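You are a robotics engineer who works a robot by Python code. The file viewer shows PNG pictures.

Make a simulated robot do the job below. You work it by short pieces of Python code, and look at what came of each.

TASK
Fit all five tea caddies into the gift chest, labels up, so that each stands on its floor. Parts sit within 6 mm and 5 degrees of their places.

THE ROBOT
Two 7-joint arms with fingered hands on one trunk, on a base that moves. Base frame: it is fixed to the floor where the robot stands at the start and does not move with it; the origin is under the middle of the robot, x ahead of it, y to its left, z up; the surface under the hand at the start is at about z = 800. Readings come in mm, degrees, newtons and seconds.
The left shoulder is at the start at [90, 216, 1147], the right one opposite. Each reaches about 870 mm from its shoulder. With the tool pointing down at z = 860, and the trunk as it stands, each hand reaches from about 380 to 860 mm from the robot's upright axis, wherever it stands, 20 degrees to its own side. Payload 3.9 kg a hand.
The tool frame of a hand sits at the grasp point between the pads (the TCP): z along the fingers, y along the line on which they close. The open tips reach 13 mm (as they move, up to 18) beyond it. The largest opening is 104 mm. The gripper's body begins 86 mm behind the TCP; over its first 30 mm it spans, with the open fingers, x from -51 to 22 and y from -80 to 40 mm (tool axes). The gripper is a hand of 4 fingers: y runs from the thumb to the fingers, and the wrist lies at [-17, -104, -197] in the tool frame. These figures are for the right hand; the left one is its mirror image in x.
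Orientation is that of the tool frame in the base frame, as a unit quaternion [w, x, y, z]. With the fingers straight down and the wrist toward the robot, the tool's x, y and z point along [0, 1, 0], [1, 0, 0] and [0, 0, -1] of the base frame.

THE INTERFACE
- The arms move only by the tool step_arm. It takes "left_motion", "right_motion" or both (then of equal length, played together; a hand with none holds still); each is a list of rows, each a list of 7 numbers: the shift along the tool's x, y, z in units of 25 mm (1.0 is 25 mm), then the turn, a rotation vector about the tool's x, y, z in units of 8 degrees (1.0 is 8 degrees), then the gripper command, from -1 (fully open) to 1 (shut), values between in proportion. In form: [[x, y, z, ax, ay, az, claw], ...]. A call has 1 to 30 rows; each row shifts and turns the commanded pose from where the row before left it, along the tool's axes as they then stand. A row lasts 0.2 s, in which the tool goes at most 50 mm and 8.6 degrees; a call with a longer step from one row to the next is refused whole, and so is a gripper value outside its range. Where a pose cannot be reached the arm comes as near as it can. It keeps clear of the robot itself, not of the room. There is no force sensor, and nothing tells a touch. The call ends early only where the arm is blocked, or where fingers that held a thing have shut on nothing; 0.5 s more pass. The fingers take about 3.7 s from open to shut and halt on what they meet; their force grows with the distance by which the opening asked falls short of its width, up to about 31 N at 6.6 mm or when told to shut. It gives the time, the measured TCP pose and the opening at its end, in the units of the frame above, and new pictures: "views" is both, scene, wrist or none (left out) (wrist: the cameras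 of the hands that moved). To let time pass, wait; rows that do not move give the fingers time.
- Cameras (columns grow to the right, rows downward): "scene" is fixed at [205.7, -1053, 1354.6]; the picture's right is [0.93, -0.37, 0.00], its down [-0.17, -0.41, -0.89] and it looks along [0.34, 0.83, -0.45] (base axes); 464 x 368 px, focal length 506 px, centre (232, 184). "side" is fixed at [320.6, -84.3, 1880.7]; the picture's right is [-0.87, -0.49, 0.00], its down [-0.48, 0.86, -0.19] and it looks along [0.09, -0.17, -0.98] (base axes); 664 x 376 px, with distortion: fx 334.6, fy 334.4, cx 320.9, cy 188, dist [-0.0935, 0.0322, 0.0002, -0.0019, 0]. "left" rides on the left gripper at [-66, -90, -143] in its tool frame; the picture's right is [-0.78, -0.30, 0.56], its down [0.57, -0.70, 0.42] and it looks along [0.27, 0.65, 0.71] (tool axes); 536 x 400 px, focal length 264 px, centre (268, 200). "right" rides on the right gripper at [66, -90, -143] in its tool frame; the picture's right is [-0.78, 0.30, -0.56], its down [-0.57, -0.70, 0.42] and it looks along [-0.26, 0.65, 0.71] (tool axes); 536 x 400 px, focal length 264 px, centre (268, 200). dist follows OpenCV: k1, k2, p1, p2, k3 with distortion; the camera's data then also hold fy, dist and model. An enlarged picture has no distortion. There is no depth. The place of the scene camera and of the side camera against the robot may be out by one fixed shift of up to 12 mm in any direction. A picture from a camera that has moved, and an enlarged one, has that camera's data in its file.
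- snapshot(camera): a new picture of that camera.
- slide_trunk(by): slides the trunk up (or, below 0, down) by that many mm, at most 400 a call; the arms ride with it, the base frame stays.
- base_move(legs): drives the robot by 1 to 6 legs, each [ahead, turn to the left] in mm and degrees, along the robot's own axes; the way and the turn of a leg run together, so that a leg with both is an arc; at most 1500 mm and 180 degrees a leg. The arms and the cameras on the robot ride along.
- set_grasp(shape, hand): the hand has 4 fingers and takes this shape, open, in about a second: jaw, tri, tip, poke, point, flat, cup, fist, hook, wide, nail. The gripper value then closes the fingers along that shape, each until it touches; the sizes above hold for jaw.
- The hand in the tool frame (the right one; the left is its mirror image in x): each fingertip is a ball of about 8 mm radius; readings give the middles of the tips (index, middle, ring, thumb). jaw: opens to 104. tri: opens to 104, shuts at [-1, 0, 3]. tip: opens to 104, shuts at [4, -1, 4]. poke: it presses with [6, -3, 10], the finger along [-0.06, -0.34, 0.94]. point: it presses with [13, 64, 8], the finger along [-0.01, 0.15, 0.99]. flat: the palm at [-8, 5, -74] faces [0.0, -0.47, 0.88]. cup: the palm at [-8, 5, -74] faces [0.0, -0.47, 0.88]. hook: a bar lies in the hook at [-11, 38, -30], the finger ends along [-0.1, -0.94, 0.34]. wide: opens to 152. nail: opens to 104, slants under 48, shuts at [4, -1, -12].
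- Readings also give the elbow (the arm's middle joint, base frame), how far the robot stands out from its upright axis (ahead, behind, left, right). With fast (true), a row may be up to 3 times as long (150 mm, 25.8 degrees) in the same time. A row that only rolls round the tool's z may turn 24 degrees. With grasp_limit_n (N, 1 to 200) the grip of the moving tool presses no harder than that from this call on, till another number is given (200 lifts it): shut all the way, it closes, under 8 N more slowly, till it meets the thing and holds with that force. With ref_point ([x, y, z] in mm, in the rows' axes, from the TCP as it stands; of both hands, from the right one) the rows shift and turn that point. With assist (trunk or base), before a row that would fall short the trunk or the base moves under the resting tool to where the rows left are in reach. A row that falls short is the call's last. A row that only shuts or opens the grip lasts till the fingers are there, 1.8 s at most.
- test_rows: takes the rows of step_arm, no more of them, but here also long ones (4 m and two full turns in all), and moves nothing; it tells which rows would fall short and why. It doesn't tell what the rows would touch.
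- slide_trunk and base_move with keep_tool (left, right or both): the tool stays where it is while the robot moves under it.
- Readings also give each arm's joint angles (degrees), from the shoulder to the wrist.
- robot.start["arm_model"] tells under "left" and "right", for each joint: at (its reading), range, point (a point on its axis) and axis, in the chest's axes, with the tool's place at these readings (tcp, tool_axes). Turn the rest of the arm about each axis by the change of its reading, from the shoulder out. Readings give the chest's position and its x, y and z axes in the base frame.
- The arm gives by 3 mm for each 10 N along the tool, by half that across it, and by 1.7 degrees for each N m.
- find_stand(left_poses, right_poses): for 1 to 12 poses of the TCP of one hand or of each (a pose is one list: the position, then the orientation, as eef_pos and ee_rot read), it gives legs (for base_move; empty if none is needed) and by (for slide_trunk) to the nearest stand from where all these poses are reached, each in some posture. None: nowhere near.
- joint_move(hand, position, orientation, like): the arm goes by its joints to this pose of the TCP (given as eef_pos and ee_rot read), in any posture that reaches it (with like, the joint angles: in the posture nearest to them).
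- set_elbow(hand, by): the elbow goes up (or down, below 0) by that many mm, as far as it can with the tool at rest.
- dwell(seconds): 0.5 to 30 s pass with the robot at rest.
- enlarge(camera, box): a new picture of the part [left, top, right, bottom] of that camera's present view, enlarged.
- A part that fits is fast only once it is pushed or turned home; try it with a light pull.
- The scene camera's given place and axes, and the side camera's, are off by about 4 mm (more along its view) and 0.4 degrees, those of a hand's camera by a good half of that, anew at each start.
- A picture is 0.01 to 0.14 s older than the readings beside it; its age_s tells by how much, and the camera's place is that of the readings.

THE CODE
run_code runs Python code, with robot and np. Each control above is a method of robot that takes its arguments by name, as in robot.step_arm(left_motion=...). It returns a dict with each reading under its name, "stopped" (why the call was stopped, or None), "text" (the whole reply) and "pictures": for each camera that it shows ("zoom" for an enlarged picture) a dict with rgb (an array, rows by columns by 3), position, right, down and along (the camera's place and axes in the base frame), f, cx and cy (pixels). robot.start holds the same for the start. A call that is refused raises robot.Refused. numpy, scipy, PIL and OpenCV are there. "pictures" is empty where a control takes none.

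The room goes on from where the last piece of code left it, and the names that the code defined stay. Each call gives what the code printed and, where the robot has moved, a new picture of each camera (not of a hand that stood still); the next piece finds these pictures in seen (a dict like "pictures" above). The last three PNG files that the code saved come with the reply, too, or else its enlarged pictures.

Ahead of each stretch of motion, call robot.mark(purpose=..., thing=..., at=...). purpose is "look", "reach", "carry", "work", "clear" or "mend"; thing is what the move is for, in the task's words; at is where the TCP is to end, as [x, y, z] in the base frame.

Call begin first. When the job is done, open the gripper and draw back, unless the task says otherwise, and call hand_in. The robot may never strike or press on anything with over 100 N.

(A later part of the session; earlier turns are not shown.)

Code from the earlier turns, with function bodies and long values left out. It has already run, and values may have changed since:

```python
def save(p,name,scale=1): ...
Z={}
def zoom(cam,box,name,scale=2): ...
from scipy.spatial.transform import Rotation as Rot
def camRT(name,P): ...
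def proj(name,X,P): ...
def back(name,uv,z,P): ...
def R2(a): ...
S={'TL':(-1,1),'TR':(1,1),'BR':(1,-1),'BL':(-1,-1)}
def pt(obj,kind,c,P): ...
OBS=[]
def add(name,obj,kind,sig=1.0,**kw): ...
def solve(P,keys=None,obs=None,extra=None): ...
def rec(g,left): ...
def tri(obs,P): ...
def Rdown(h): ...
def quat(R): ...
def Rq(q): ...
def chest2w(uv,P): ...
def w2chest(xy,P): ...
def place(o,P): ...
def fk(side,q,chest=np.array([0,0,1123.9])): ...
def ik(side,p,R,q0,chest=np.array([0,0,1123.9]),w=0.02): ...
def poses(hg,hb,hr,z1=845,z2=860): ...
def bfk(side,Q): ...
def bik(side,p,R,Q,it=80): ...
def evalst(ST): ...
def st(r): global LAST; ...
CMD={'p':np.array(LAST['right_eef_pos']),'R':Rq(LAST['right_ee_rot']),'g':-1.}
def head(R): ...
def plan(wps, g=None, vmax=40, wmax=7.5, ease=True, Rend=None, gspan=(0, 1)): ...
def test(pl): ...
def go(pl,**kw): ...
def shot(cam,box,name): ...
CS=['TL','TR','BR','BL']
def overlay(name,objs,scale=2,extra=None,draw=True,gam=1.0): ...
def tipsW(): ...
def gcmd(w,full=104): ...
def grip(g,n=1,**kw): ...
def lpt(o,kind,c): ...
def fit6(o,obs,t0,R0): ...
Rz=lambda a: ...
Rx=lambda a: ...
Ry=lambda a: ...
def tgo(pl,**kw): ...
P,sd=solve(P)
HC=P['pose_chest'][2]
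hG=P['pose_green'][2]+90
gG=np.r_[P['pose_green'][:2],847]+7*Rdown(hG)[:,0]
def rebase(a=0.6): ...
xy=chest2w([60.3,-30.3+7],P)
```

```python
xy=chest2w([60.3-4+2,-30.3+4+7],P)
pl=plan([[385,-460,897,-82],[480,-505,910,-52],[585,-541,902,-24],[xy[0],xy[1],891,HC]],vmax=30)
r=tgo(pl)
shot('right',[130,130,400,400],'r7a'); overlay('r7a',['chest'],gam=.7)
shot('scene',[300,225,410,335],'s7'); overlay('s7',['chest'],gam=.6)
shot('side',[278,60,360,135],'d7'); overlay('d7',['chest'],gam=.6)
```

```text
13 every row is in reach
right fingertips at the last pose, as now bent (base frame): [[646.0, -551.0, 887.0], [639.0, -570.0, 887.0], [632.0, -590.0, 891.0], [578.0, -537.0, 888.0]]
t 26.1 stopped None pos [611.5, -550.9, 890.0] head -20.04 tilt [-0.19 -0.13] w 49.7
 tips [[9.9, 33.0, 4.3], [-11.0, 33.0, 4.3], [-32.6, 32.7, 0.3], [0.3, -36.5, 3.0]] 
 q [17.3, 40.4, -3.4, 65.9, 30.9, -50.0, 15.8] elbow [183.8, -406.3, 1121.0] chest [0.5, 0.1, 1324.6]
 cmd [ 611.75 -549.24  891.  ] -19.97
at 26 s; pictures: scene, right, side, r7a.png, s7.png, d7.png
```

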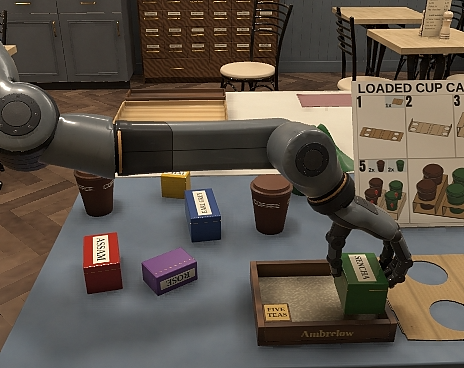

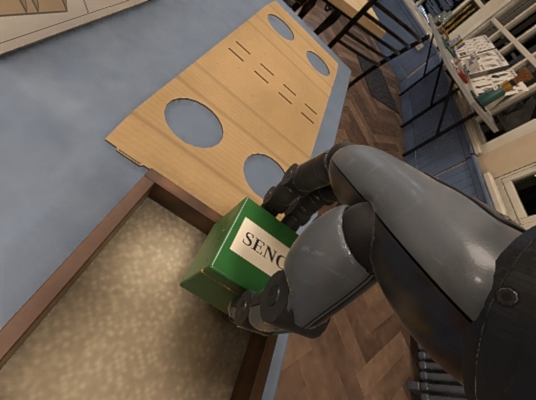

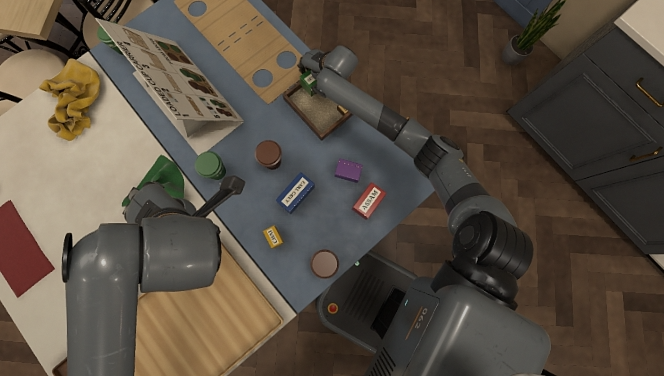

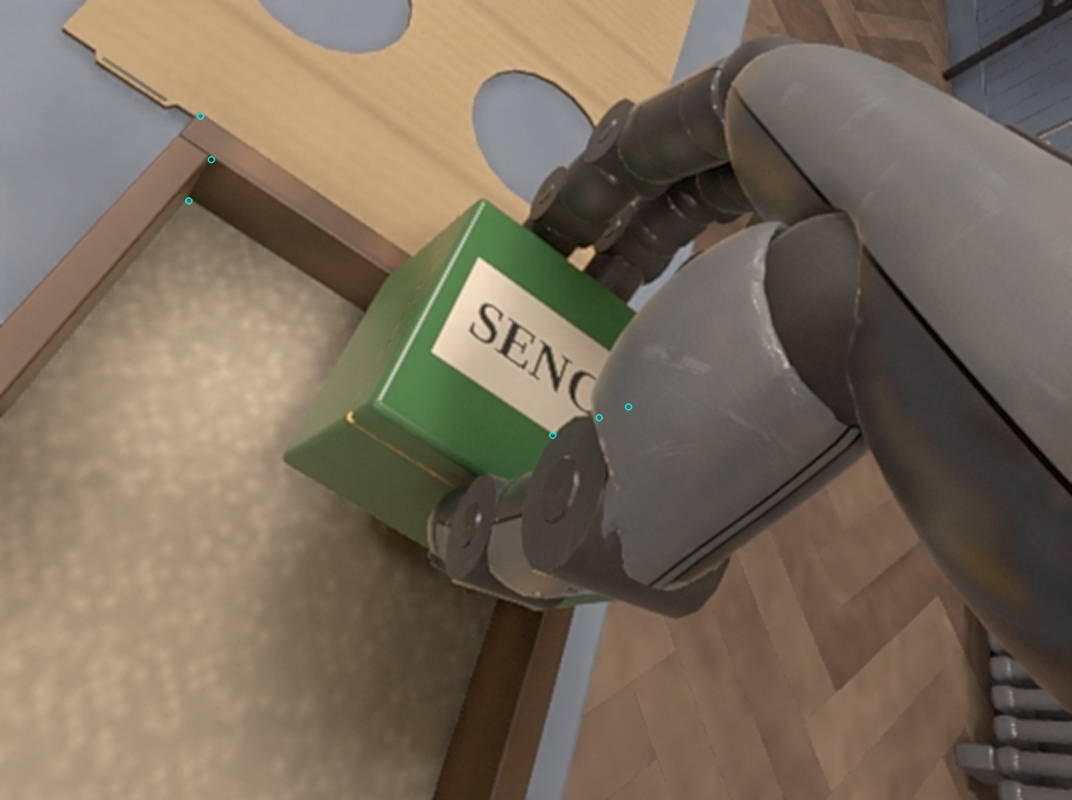

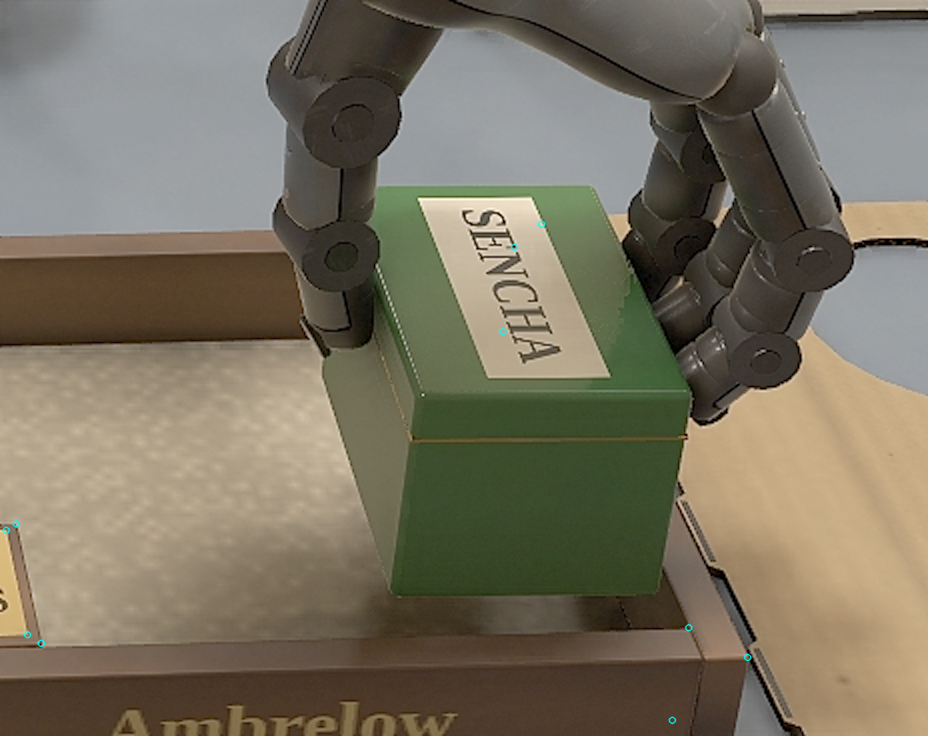

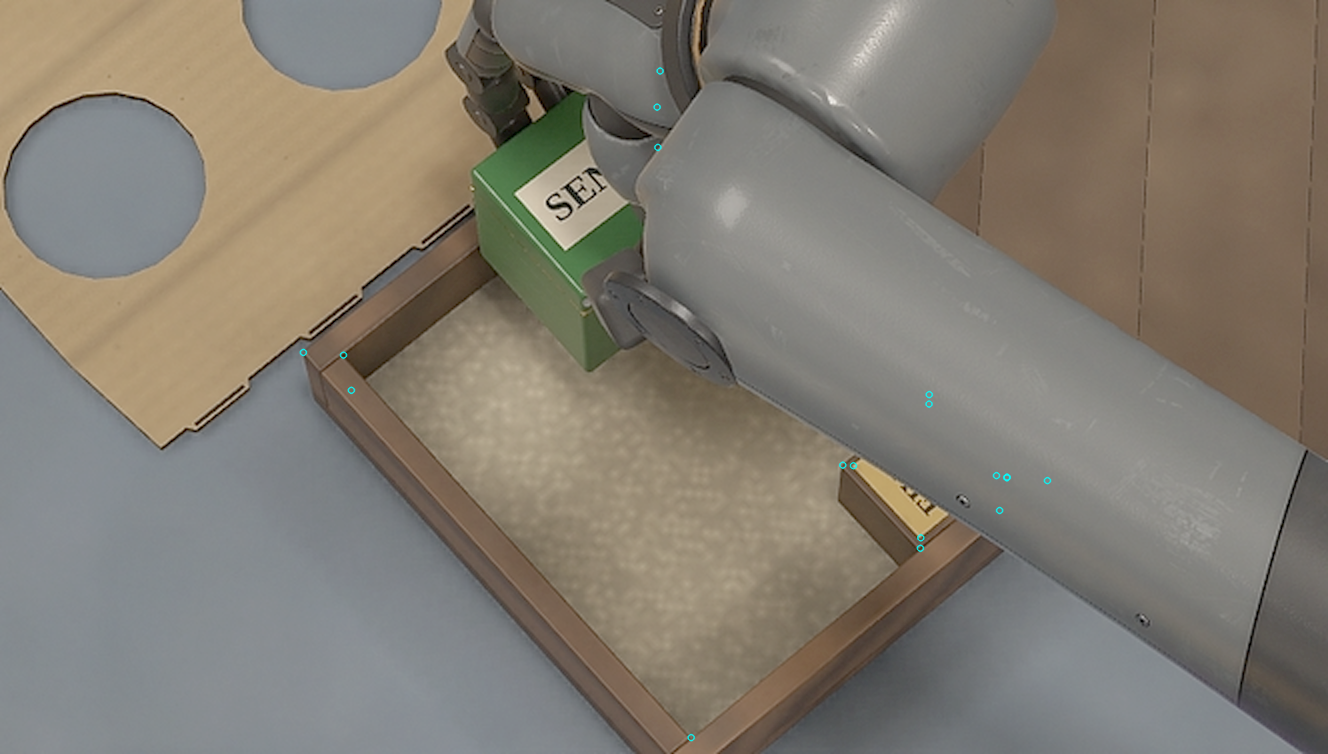

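```python
def jit(name):
    global P
    k='jit_'+Z[name]['pose']; P,_=solve(P,[k],[o for o in OBS if Z[o[0]].get('pose')==Z[name]['pose']]); print(k,P[k])
def rep(o,t,R):
    L,W=P['dim_'+o][:2]; Rc=Rz(-P['pose_chest'][2])@R
    yaw=np.degrees(np.arctan2(Rc[1,0],Rc[0,0]))
    print(o,'bottom centre uv',w2chest(t,P),'z %.1f'%t[2],'yaw %.2f'%yaw,'top leans (u,v) deg',np.degrees(Rc[:2,2]))
    for h in(0,P['H'][0]):
        C=np.array([t+R@np.r_[np.array(S[c])*[L/2,W/2],h] for c in CS]); U=np.array([w2chest(c,P) for c in C])
        print('  h%.0f u %.1f..%.1f v %.1f..%.1f z %.1f..%.1f'%(h,U[:,0].min(),U[:,0].max(),U[:,1].min(),U[:,1].max(),C[:,2].min(),C[:,2].max()))
    Rt=Rq(LAST['right_ee_rot']); print('  in tool',Rt.T@(t-np.array(LAST['right_eef_pos'])))
add('r7a','chest','out',TR=(198,114)); add('r7a','chest','in',TR=(210,158)); add('r7a','chest','floor',TR=(188,198)); jit('r7a')
ob=[('s7','lab','BL',(417,198)),('s7','lab','TL',(531,197)),('s7','lab','TR',(610,377)),('s7','lab','BR',(488,378)),('s7','seam','BR',(412,440)),('s7','seam','TR',(688,437)),('s7','bot','BR',(393,597)),('s7','bot','TR',(658,594)),('s7','top','TL',(591,185)),
('d7','lab','TL',(514,193)),('d7','lab','BL',(565,250)),('d7','seam','TL',(470,188)),('d7','seam','BL',(584,316)),('d7','bot','BL',(590,371)),
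('r7a','lab','TL',(478,257)),('r7a','lab','BL',(431,351)),('r7a','seam','BL',(348,418)),('r7a','bot','BL',(284,458))]
t,R=fit6('green',ob,np.array([610,-555,843.]),Rz(HC-90)); rep('green',t,R)
print('floor z',P['z0']+P['dim_chest'][6])
```

```text
rms 0.46789179402047093 max 0.827767492694657
jit_551.0_1034.1 [-0.3  -0.42 -0.1  -0.02  0.03 -0.02]
fit rms 0.56
green bottom centre uv [ 56.52 -25.91] z 842.7 yaw -91.43 top leans (u,v) deg [ 0.   -0.09]
  h0 u 26.4..86.7 v -65.8..14.0 z 842.6..842.7
  h55 u 26.4..86.7 v -65.9..13.9 z 897.4..897.5
  in tool [-4.81 -2.   47.35]
floor z [811.36]
at 26 s; pictures: none, as the robot has not moved
```

```python
def wp(t,R,uv,z,yaw,level=False):
    # TCP waypoint that takes the held caddy (pose t,R now) to uv, z, yaw in the chest
    Rg=Rz(P['pose_chest'][2]+yaw)
    D=Rg@R.T if level else Rz(P['pose_chest'][2]+yaw-np.degrees(np.arctan2(R[1,0],R[0,0])))
    p=np.array(LAST['right_eef_pos']); pn=np.r_[chest2w(uv,P),z]+D@(p-t)
    Rn=D@CMD['R']
    return list(CMD['p']+pn-p)+[head(Rn)],Rn
w1,_=wp(t,R,[57,-26.5],828,-90); w2,_=wp(t,R,[60.5,-30.5],813,-90)
r=tgo(plan([w1,w2],vmax=8))
shot('right',[130,130,400,400],'r8a'); overlay('r8a',['chest'],gam=.7)
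shot('scene',[310,245,405,340],'s8'); overlay('s8',['chest'],gam=.6)
shot('side',[278,60,350,123],'d8'); overlay('d8',['chest'],gam=.6)
```

```text
6 every row is in reach
right fingertips at the last pose, as now bent (base frame): [[648.0, -556.0, 857.0], [642.0, -575.0, 857.0], [635.0, -595.0, 861.0], [580.0, -543.0, 858.0]]
t 27.6 stopped None pos [613.0, -555.4, 860.4] head -18.80 tilt [-0.07  0.09] w 49.7
 tips [[9.9, 33.0, 4.3], [-11.0, 33.0, 4.3], [-32.6, 32.7, 0.3], [0.3, -36.5, 3.0]] 
 q [19.9, 39.2, -5.0, 58.0, 33.2, -44.8, 11.4] elbow [195.1, -396.8, 1125.5] chest [0.6, 0.1, 1324.6]
 cmd [ 613.83 -554.83  861.33] -18.54
at 28 s; pictures: scene, right, side, r8a.png, s8.png, d8.png
```

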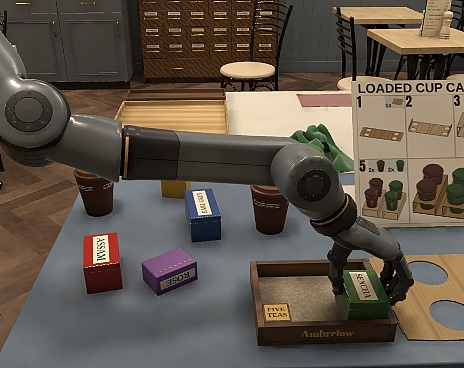

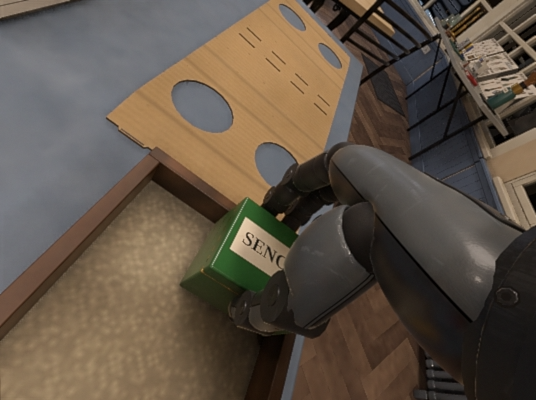

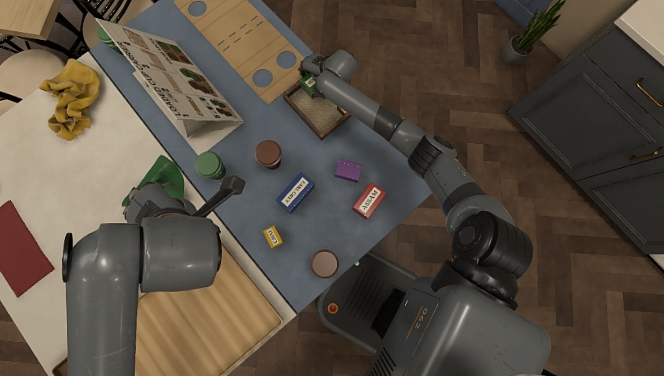

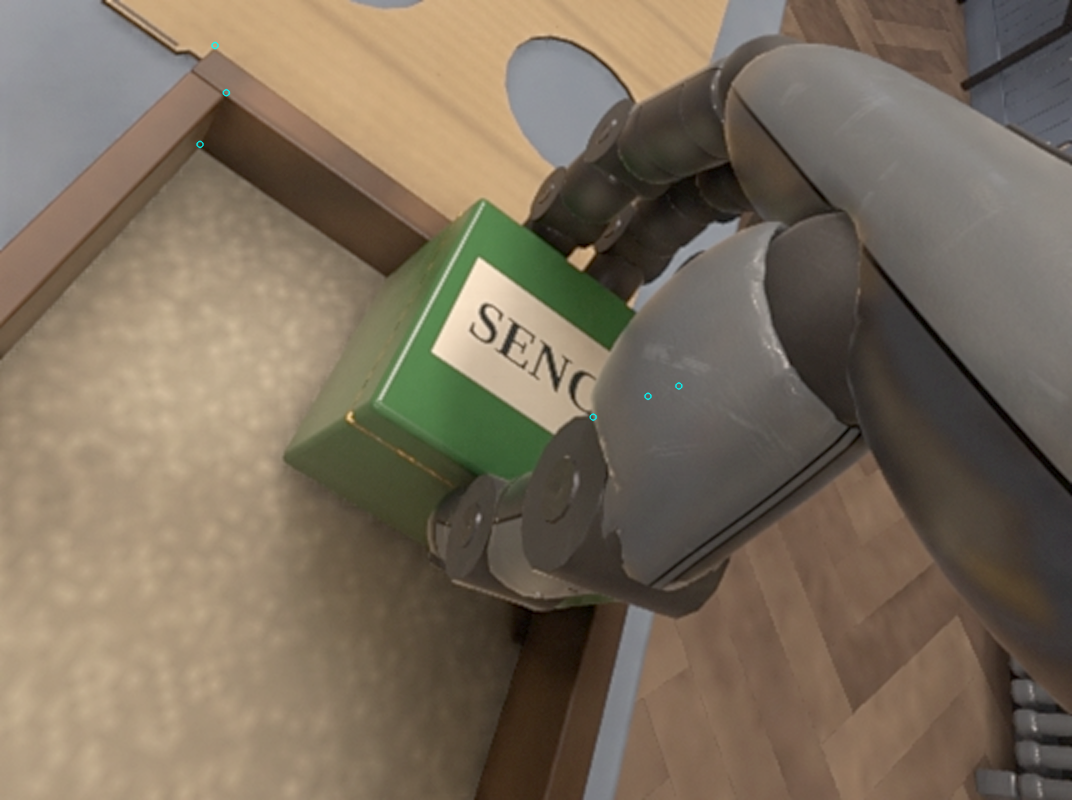

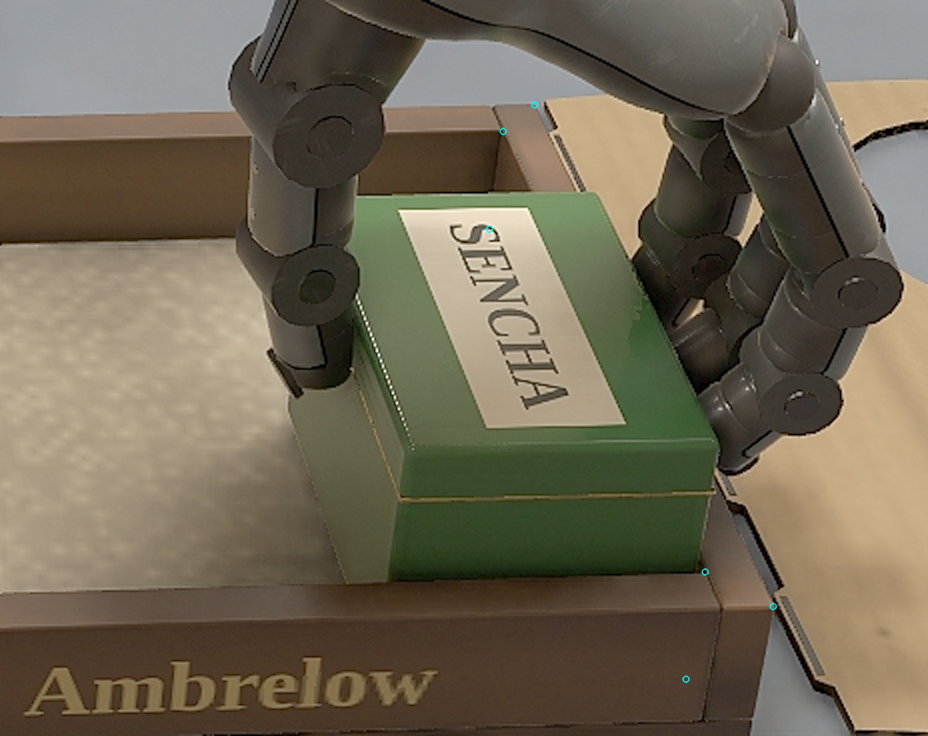

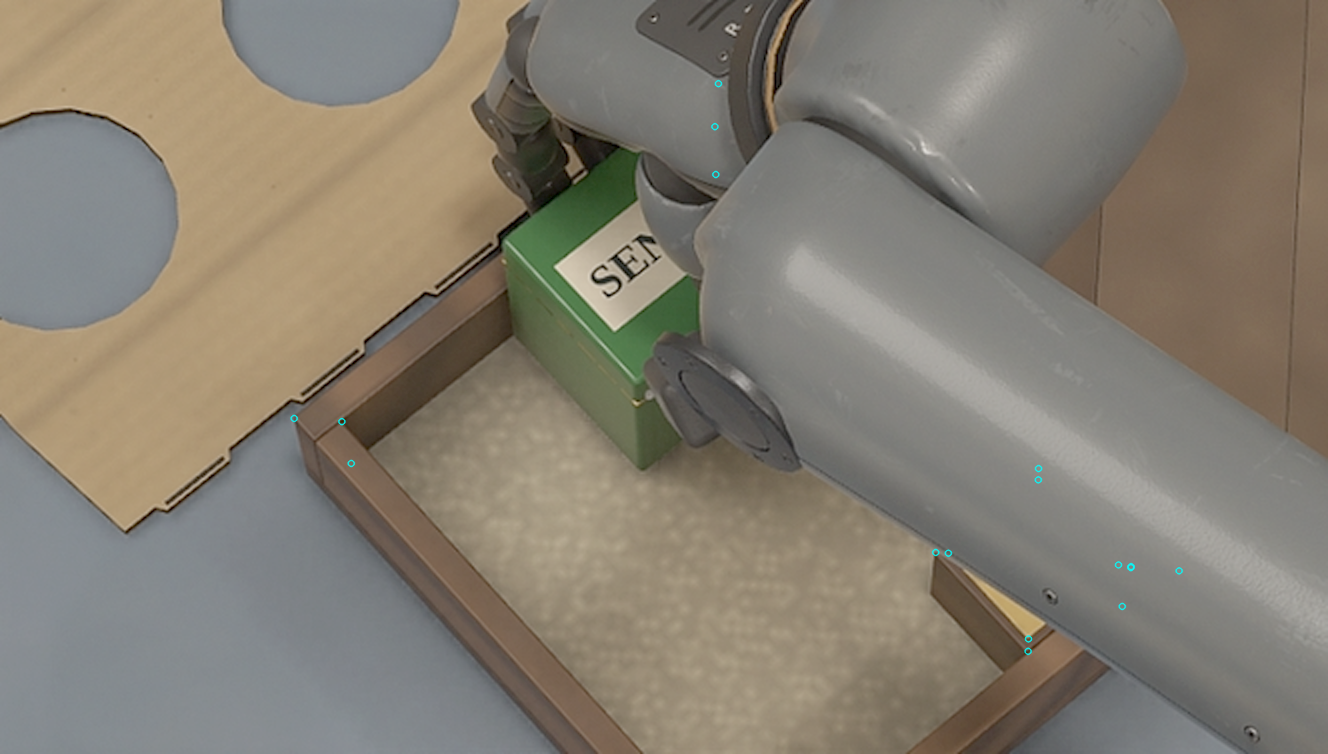

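```python
add('r8a','chest','out',TR=(213,47)); add('r8a','chest','in',TR=(225,95)); add('r8a','chest','floor',TR=(199,146)); jit('r8a')
ob=[('s8','lab','BL',(399,210)),('s8','lab','TL',(528,208)),('s8','lab','TR',(626,424)),('s8','lab','BR',(486,428)),('s8','seam','BR',(400,500)),('s8','seam','TR',(715,492)),('s8','top','TL',(596,192)),
('d8','lab','TL',(555,266)),('d8','lab','BL',(615,331)),('d8','seam','TL',(502,262)),('d8','seam','BL',(638,405)),('d8','bot','BL',(642,470)),
('r8a','lab','TL',(478,257)),('r8a','lab','BL',(431,351)),('r8a','seam','BL',(348,418)),('r8a','bot','BL',(284,458))]
t,R=fit6('green',ob,np.array([610,-555,813.]),Rz(HC-90)); rep('green',t,R)
```

```text
rms 0.32050634442138204 max 0.5741464473347058
jit_549.5_1004.1 [ 0.34 -0.13  0.24 -0.01 -0.03 -0.01]
fit rms 0.4
green bottom centre uv [ 60.31 -30.45] z 812.9 yaw -90.02 top leans (u,v) deg [ 0.07 -0.02]
  h0 u 31.1..89.5 v -69.7..8.8 z 812.9..813.0
  h55 u 31.2..89.6 v -69.7..8.8 z 867.6..867.7
  in tool [-5.82 -1.31 47.49]
at 28 s; pictures: none, as the robot has not moved
```

```python
w,_=wp(t,R,[60.8,-30.8],811.0,-90)
r=go(plan([w],vmax=8))
robot.mark(purpose='clear',thing='Sencha tea caddy',at=[float(CMD['p'][0]),float(CMD['p'][1]),900])
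r=grip(gcmd(76))
hR=P['pose_red'][2]+90
gR=np.r_[P['pose_red'][:2],847]+6*Rdown(hR)[:,0]+1*Rdown(hR)[:,1]
robot.mark(purpose='reach',thing='Assam tea caddy',at=[float(v) for v in gR])
p=CMD['p']; h=head(CMD['R'])
pl=plan([[p[0]-1,p[1],888,h],[p[0]-45,p[1]+30,908,h+1],[340,-345,902,hR-2],[gR[0],gR[1],880,hR]])
r=tgo(pl)
```

```text
t 28.2 stopped None pos [615.1, -555.7, 859.2] head -18.80 tilt [-0.09 -0.07] w 49.7
 tips [[9.9, 33.0, 4.3], [-11.0, 33.0, 4.3], [-32.6, 32.7, 0.3], [0.3, -36.5, 3.0]] 
 q [20.1, 39.2, -5.1, 57.5, 33.3, -44.5, 11.2] elbow [194.7, -394.5, 1124.1] chest [0.6, 0.1, 1324.6]
 cmd [ 614.16 -555.32  859.43] -18.52
t 29.4 stopped None pos [615.3, -555.4, 858.8] head -18.80 tilt [-0.09 -0.07] w 77.1
 tips [[10.7, 45.7, 3.3], [-12.2, 46.2, 4.4], [-32.6, 45.8, -0.5], [-0.1, -46.6, 2.6]] 
 q [20.1, 39.2, -5.1, 57.6, 33.2, -44.6, 11.3] elbow [193.5, -395.1, 1125.4] chest [0.4, 0.2, 1324.6]
14 every row is in reach
right fingertips at the last pose, as now bent (base frame): [[314.0, -282.0, 877.0], [311.0, -304.0, 877.0], [307.0, -327.0, 881.0], [220.0, -280.0, 878.0]]
t 32.7 stopped None pos [266.7, -283.9, 879.5] head -8.03 tilt [-0.35 -0.3 ] w 77.2
 tips [[10.7, 45.7, 3.3], [-12.2, 46.2, 4.4], [-33.9, 46.5, 0.0], [-0.1, -46.6, 2.6]] 
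 q [-56.9, 21.0, -15.7, 137.5, -10.1, -43.8, 26.5] elbow [-173.8, -284.5, 1163.0] chest [0.3, 0.3, 1324.3]
 cmd [ 266.76 -286.8   880.  ] -7.90
at 33 s; pictures: scene, right, side
```

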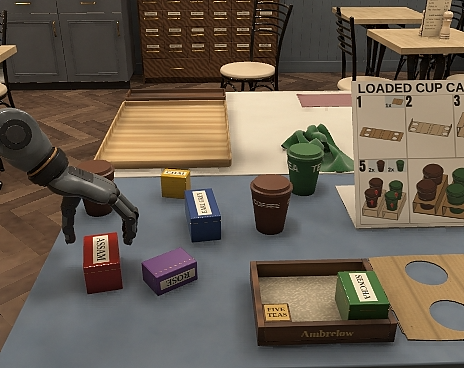

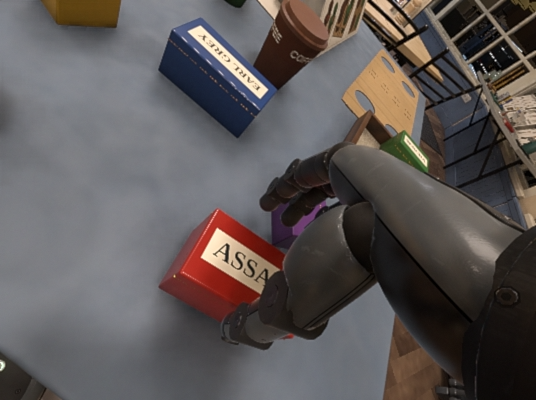

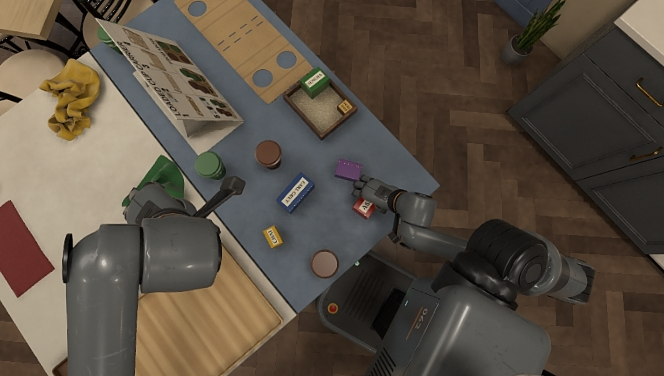

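```python
shot('right',[140,160,380,350],'r9a'); overlay('r9a',['red'],extra=tipsW(),gam=.7)
shot('scene',[50,185,210,305],'s9'); overlay('s9',['red'],extra=tipsW(),gam=.6)
shot('scene',[310,245,405,340],'s9g'); overlay('s9g',['chest'],gam=.6)
```

```text
at 33 s; pictures: r9a.png, s9.png, s9g.png
```

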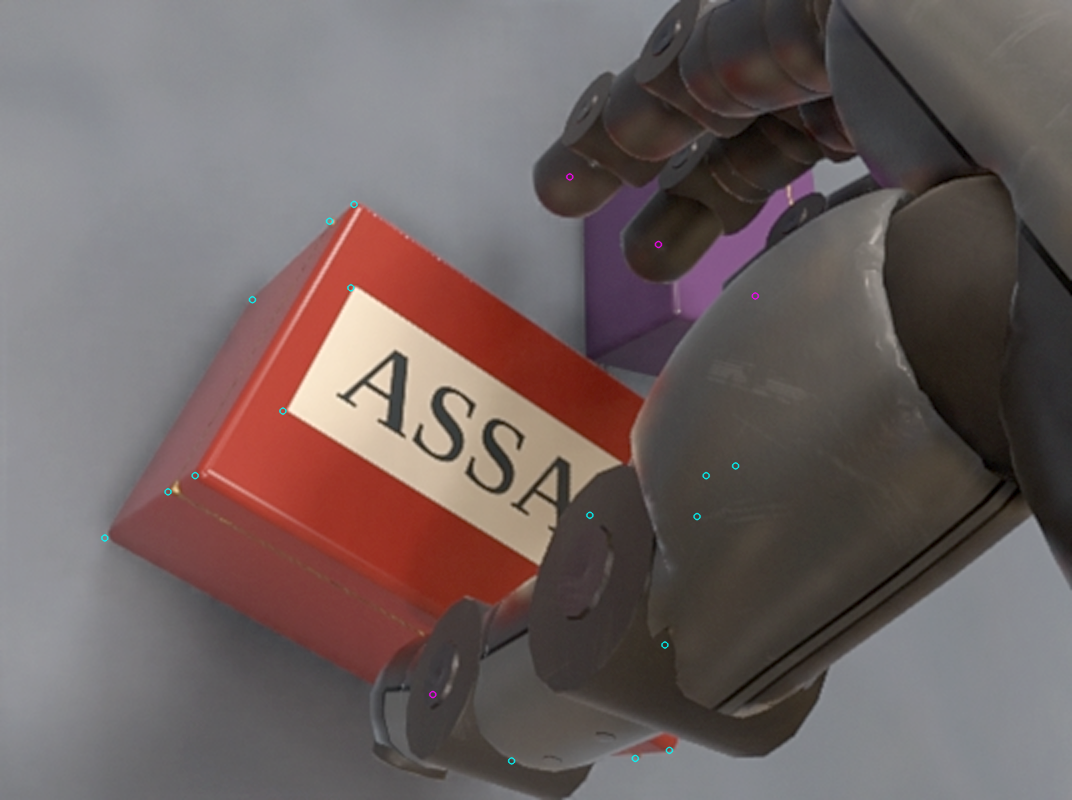

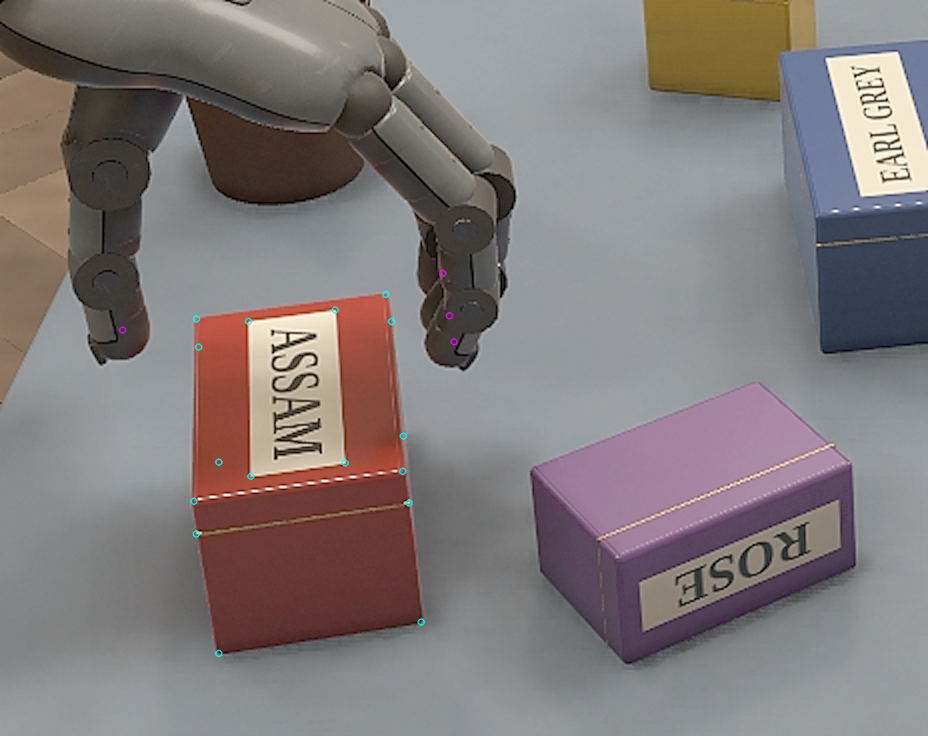

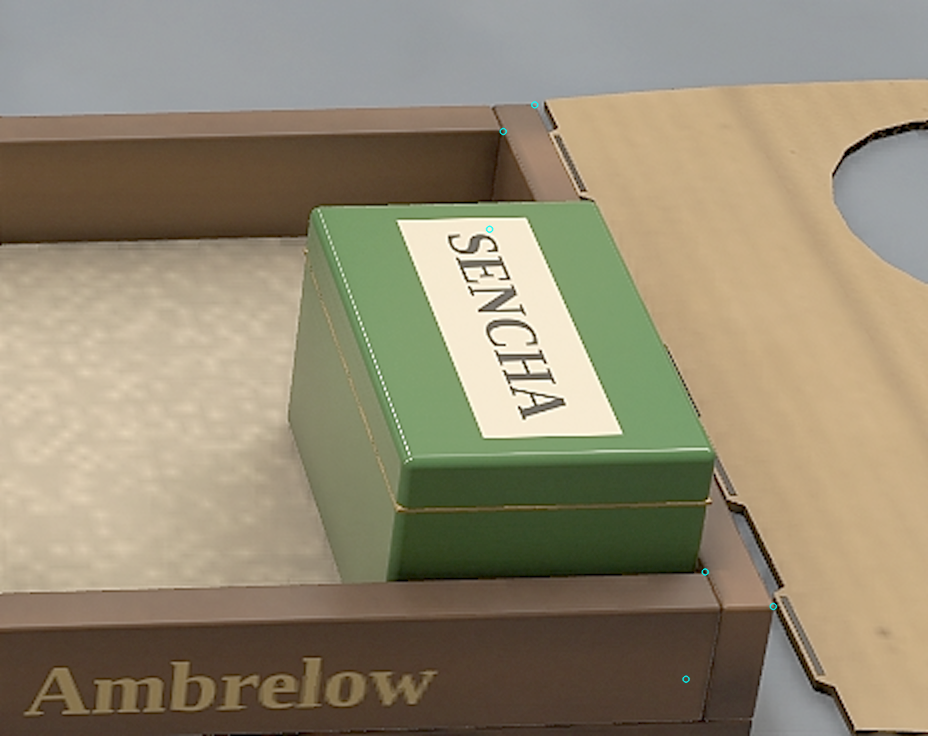

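```python
rebase(0.7)
r=go(plan([[*gR,hR]],vmax=20,g=gcmd(72)))
r=grip(1,grasp_limit_n=22)
shot('right',[140,160,380,350],'r10a'); overlay('r10a',['red'],gam=.7)
```

```text
t 34.0 stopped None pos [267.5, -287.6, 847.0] head -7.87 tilt [-0.08  0.09] w 72.3
 tips [[11.1, 43.8, 5.2], [-10.3, 44.7, 4.1], [-33.2, 43.2, 0.0], [-0.5, -45.7, 3.1]] 
 q [-55.1, 19.7, -15.4, 131.1, -10.2, -39.0, 26.4] elbow [-170.1, -278.3, 1151.5] chest [0.3, 0.3, 1324.3]
 cmd [ 266.76 -286.8   847.  ] -7.90
t 35.5 stopped None pos [267.3, -287.5, 847.0] head -7.87 tilt [0.09 0.08] w 51.4
 tips [[10.5, 32.4, 4.3], [-11.3, 34.3, 4.2], [-31.9, 33.3, 0.5], [0.5, -36.4, 3.7]] 
 q [-55.1, 19.6, -15.4, 131.1, -10.3, -39.0, 26.4] elbow [-170.1, -278.3, 1151.5] chest [0.2, 0.4, 1324.3]
at 35 s; pictures: scene, right, side, r10a.png
```

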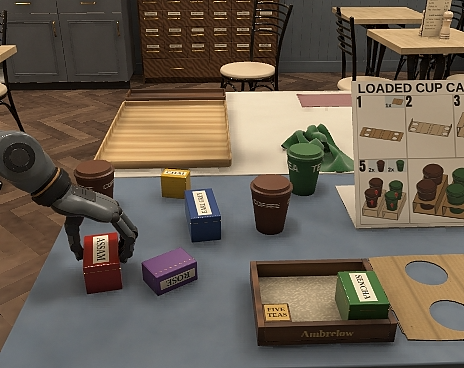

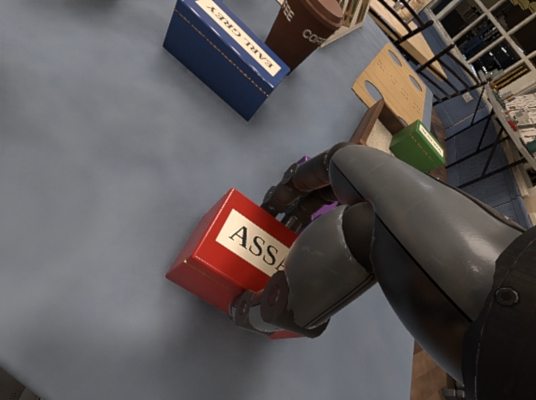

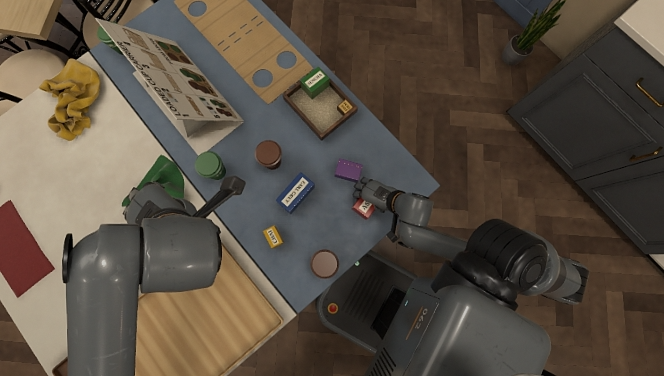

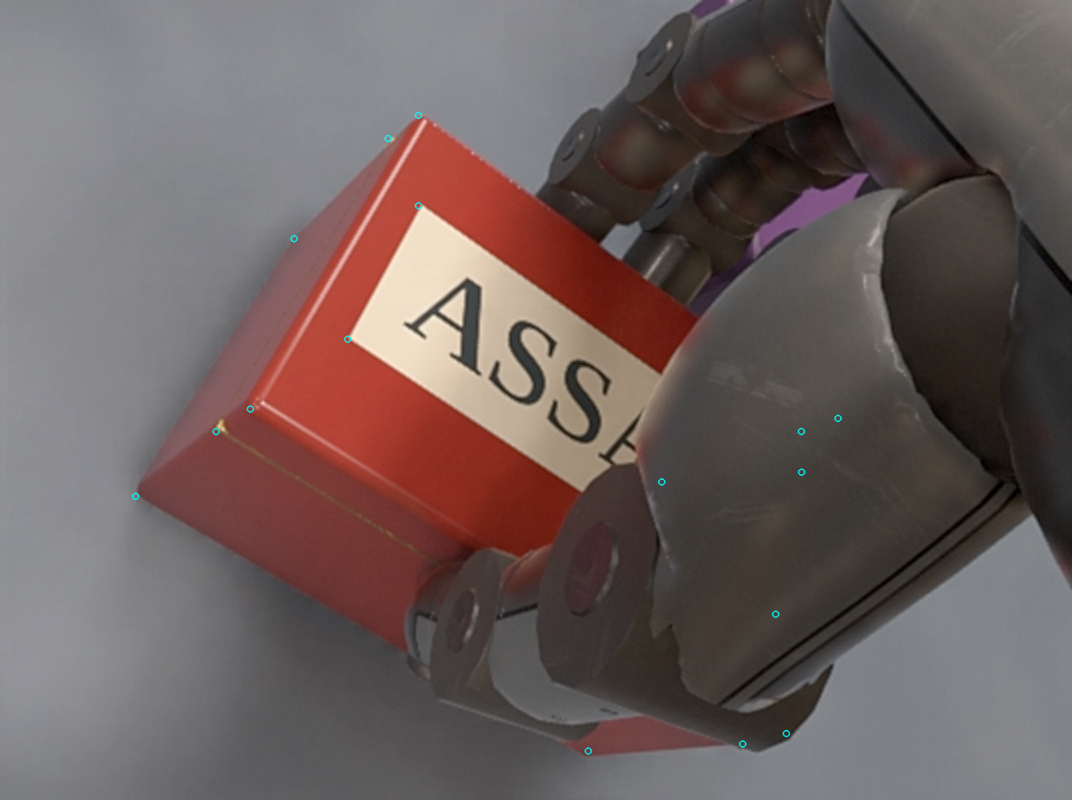

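```python
xy=chest2w([-60.6+2,19.5+6],P)
robot.mark(purpose='carry',thing='Assam tea caddy',at=[float(xy[0]),float(xy[1]),859])
xy=chest2w([-57+2,19.5+6],P)
pl=plan([[270,-288,885,hR],[305,-318,908,hR-1],[470,-440,908,HC+2],[xy[0],xy[1],892,HC]],vmax=30)
r=tgo(pl)
shot('right',[60,130,400,400],'r11a'); overlay('r11a',['chest'],gam=.7)
shot('scene',[235,215,340,335],'s11'); overlay('s11',['chest'],gam=.6)
shot('side',[295,80,367,143],'d11'); overlay('d11',['chest'],gam=.6)
```

```text
14 every row is in reach
right fingertips at the last pose, as now bent (base frame): [[556.0, -472.0, 889.0], [550.0, -492.0, 889.0], [542.0, -512.0, 893.0], [487.0, -458.0, 890.0]]
t 38.9 stopped None pos [522.6, -470.6, 893.6] head -19.63 tilt [0.12 0.23] w 49.8
 tips [[10.5, 32.4, 4.3], [-11.3, 34.3, 4.2], [-31.3, 32.9, 0.8], [0.5, -36.4, 3.7]] 
 q [-5.4, 36.7, -0.3, 98.3, 20.4, -57.6, 27.8] elbow [71.8, -397.3, 1089.2] chest [0.6, 0.1, 1324.4]
 cmd [ 520.57 -468.44  892.  ] -19.97
at 39 s; pictures: scene, right, side, r11a.png, s11.png, d11.png
```

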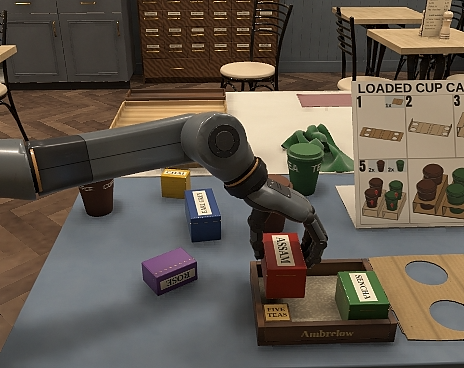

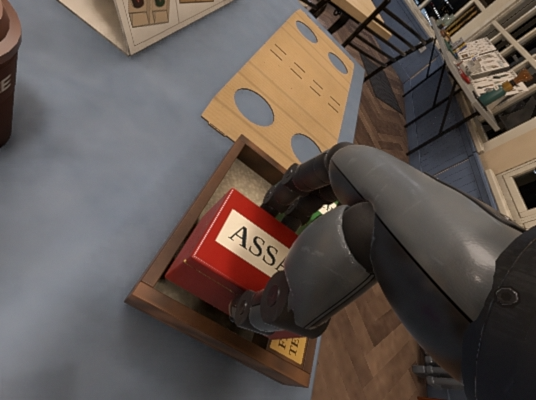

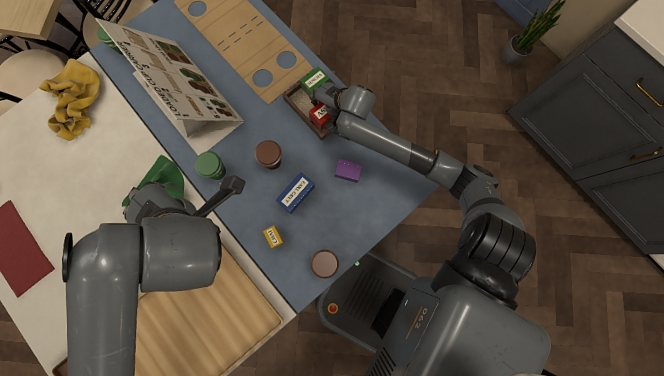

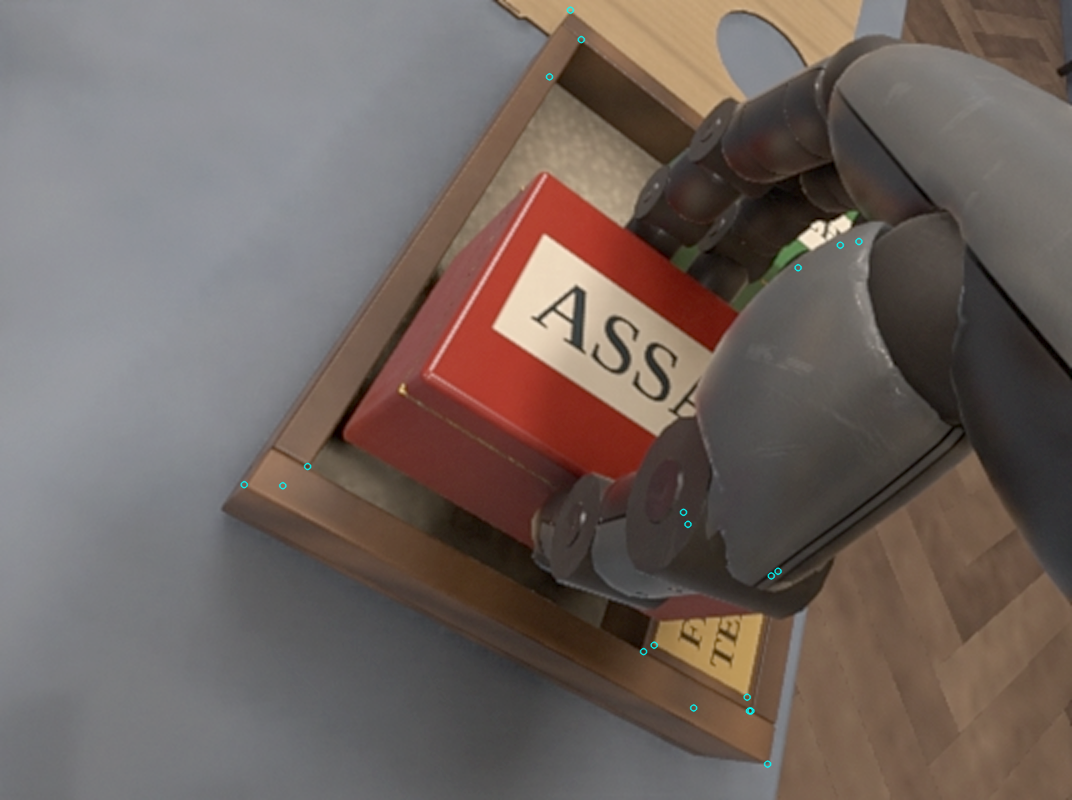

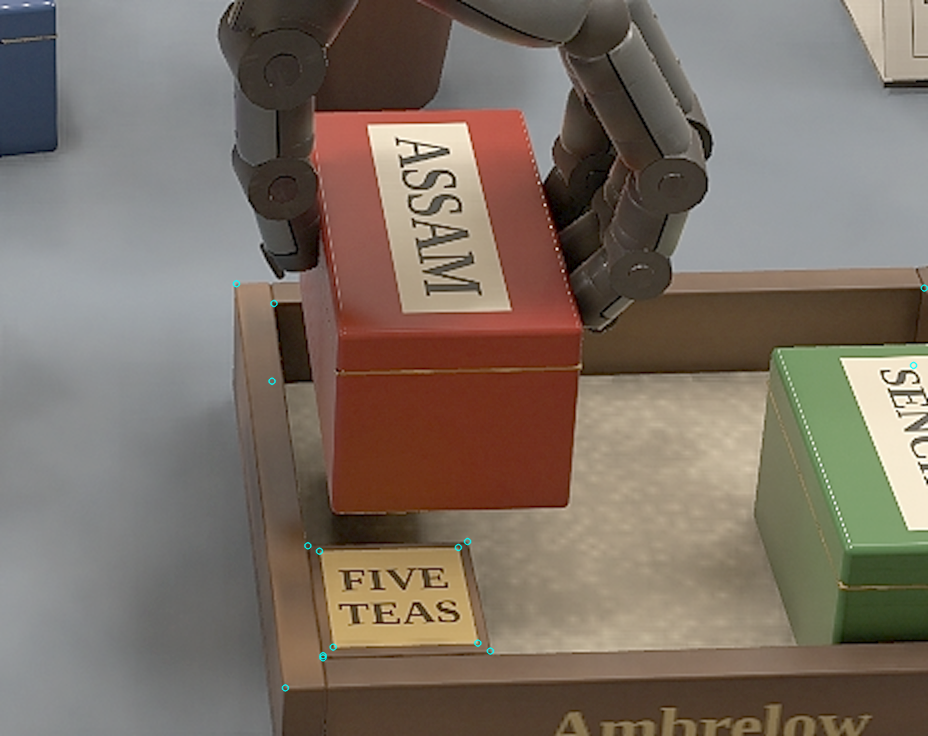

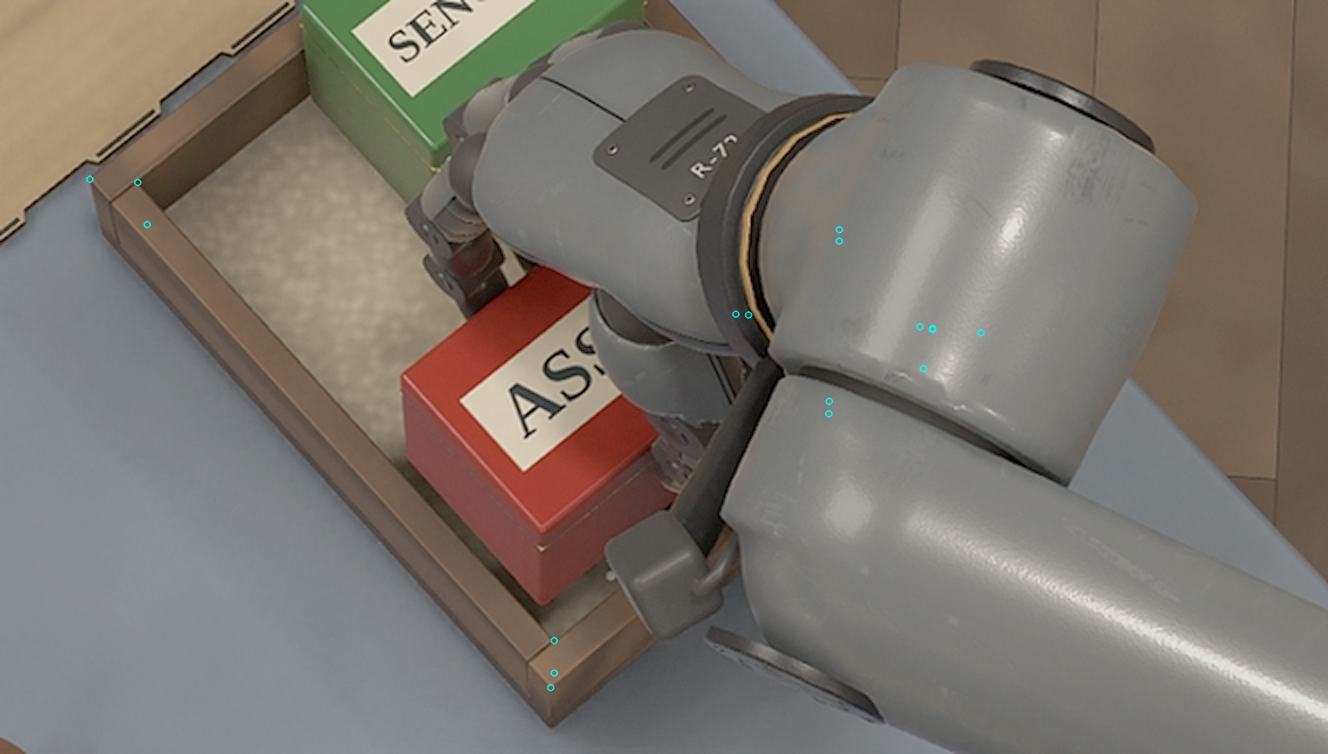

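```python
add('r11a','chest','out',TR=(571,11),BL=(769,765)); add('r11a','chest','in',TR=(582,41),TL=(309,465)); add('r11a','chest','lab',TL=(655,645),BL=(748,697)); jit('r11a')
ob=[('s11','lab','BL',(368,125)),('s11','lab','TL',(466,123)),('s11','lab','TR',(511,310)),('s11','lab','BR',(403,312)),('s11','seam','BR',(334,371)),('s11','seam','TR',(581,367)),('s11','bot','BR',(333,513)),('s11','bot','TR',(568,506)),('s11','top','TL',(521,110)),
('d11','lab','TL',(460,399)),('d11','lab','BL',(524,470)),('d11','top','TL',(402,376)),('d11','seam','BL',(541,549)),('d11','bot','BL',(541,604)),
('r11a','lab','TL',(544,235)),('r11a','lab','BL',(492,328)),('r11a','seam','BL',(401,390)),('r11a','seam','TL',(522,187)),('r11a','bot','BL',(343,436))]
t,R=fit6('red',ob,np.array([520,-475,845.]),Rz(HC-90)); rep('red',t,R)
t2,R2_=fit6('red',ob[9:],t,R); rep('red',t2,R2_)
```

```text
rms 0.4331770163347964 max 1.1531678601426165
jit_459.0_1038.1 [-0.19  0.2  -0.    0.02 -0.03  0.04]
fit rms 0.55
red bottom centre uv [-54.95  19.38] z 846.0 yaw -90.50 top leans (u,v) deg [0.01 0.06]
  h0 u -84.7..-25.2 v -30.0..68.7 z 845.9..846.0
  h55 u -84.7..-25.2 v -29.9..68.8 z 900.7..900.8
  in tool [-4.98 -2.66 47.61]
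fit rms 0.47
red bottom centre uv [-53.4   19.78] z 843.0 yaw -90.04 top leans (u,v) deg [-0.2  -0.93]
  h0 u -82.7..-24.1 v -29.3..68.9 z 842.1..843.9
  h55 u -82.9..-24.2 v -30.2..68.0 z 896.9..898.7
  in tool [-4.6  -1.1  50.55]
at 39 s; pictures: none, as the robot has not moved
```

```python
w1,_=wp(t,R,[-56.5,19.6],832,-90); w2,_=wp(t,R,[-60.4,19.7],812.8,-90)
r=tgo(plan([w1,w2],vmax=8))
shot('right',[60,130,400,400],'r12a'); overlay('r12a',['chest'],gam=.7)
shot('scene',[240,240,335,335],'s12'); overlay('s12',['chest'],gam=.6)
shot('side',[295,80,367,143],'d12'); overlay('d12',['chest'],gam=.6)
```

```text
7 every row is in reach
right fingertips at the last pose, as now bent (base frame): [[551.0, -469.0, 856.0], [545.0, -490.0, 856.0], [537.0, -509.0, 860.0], [482.0, -456.0, 857.0]]
t 40.7 stopped None pos [517.0, -468.8, 859.3] head -19.63 tilt [0.09 0.07] w 49.8
 tips [[10.5, 32.4, 4.3], [-11.3, 34.3, 4.2], [-31.3, 32.9, 0.8], [0.5, -36.4, 3.7]] 
 q [-5.8, 34.5, -1.9, 94.0, 18.0, -52.7, 27.7] elbow [69.4, -385.1, 1082.9] chest [0.5, 0.1, 1324.4]
 cmd [ 515.53 -466.24  858.83] -19.48
at 41 s; pictures: scene, right, side, r12a.png, s12.png, d12.png
```

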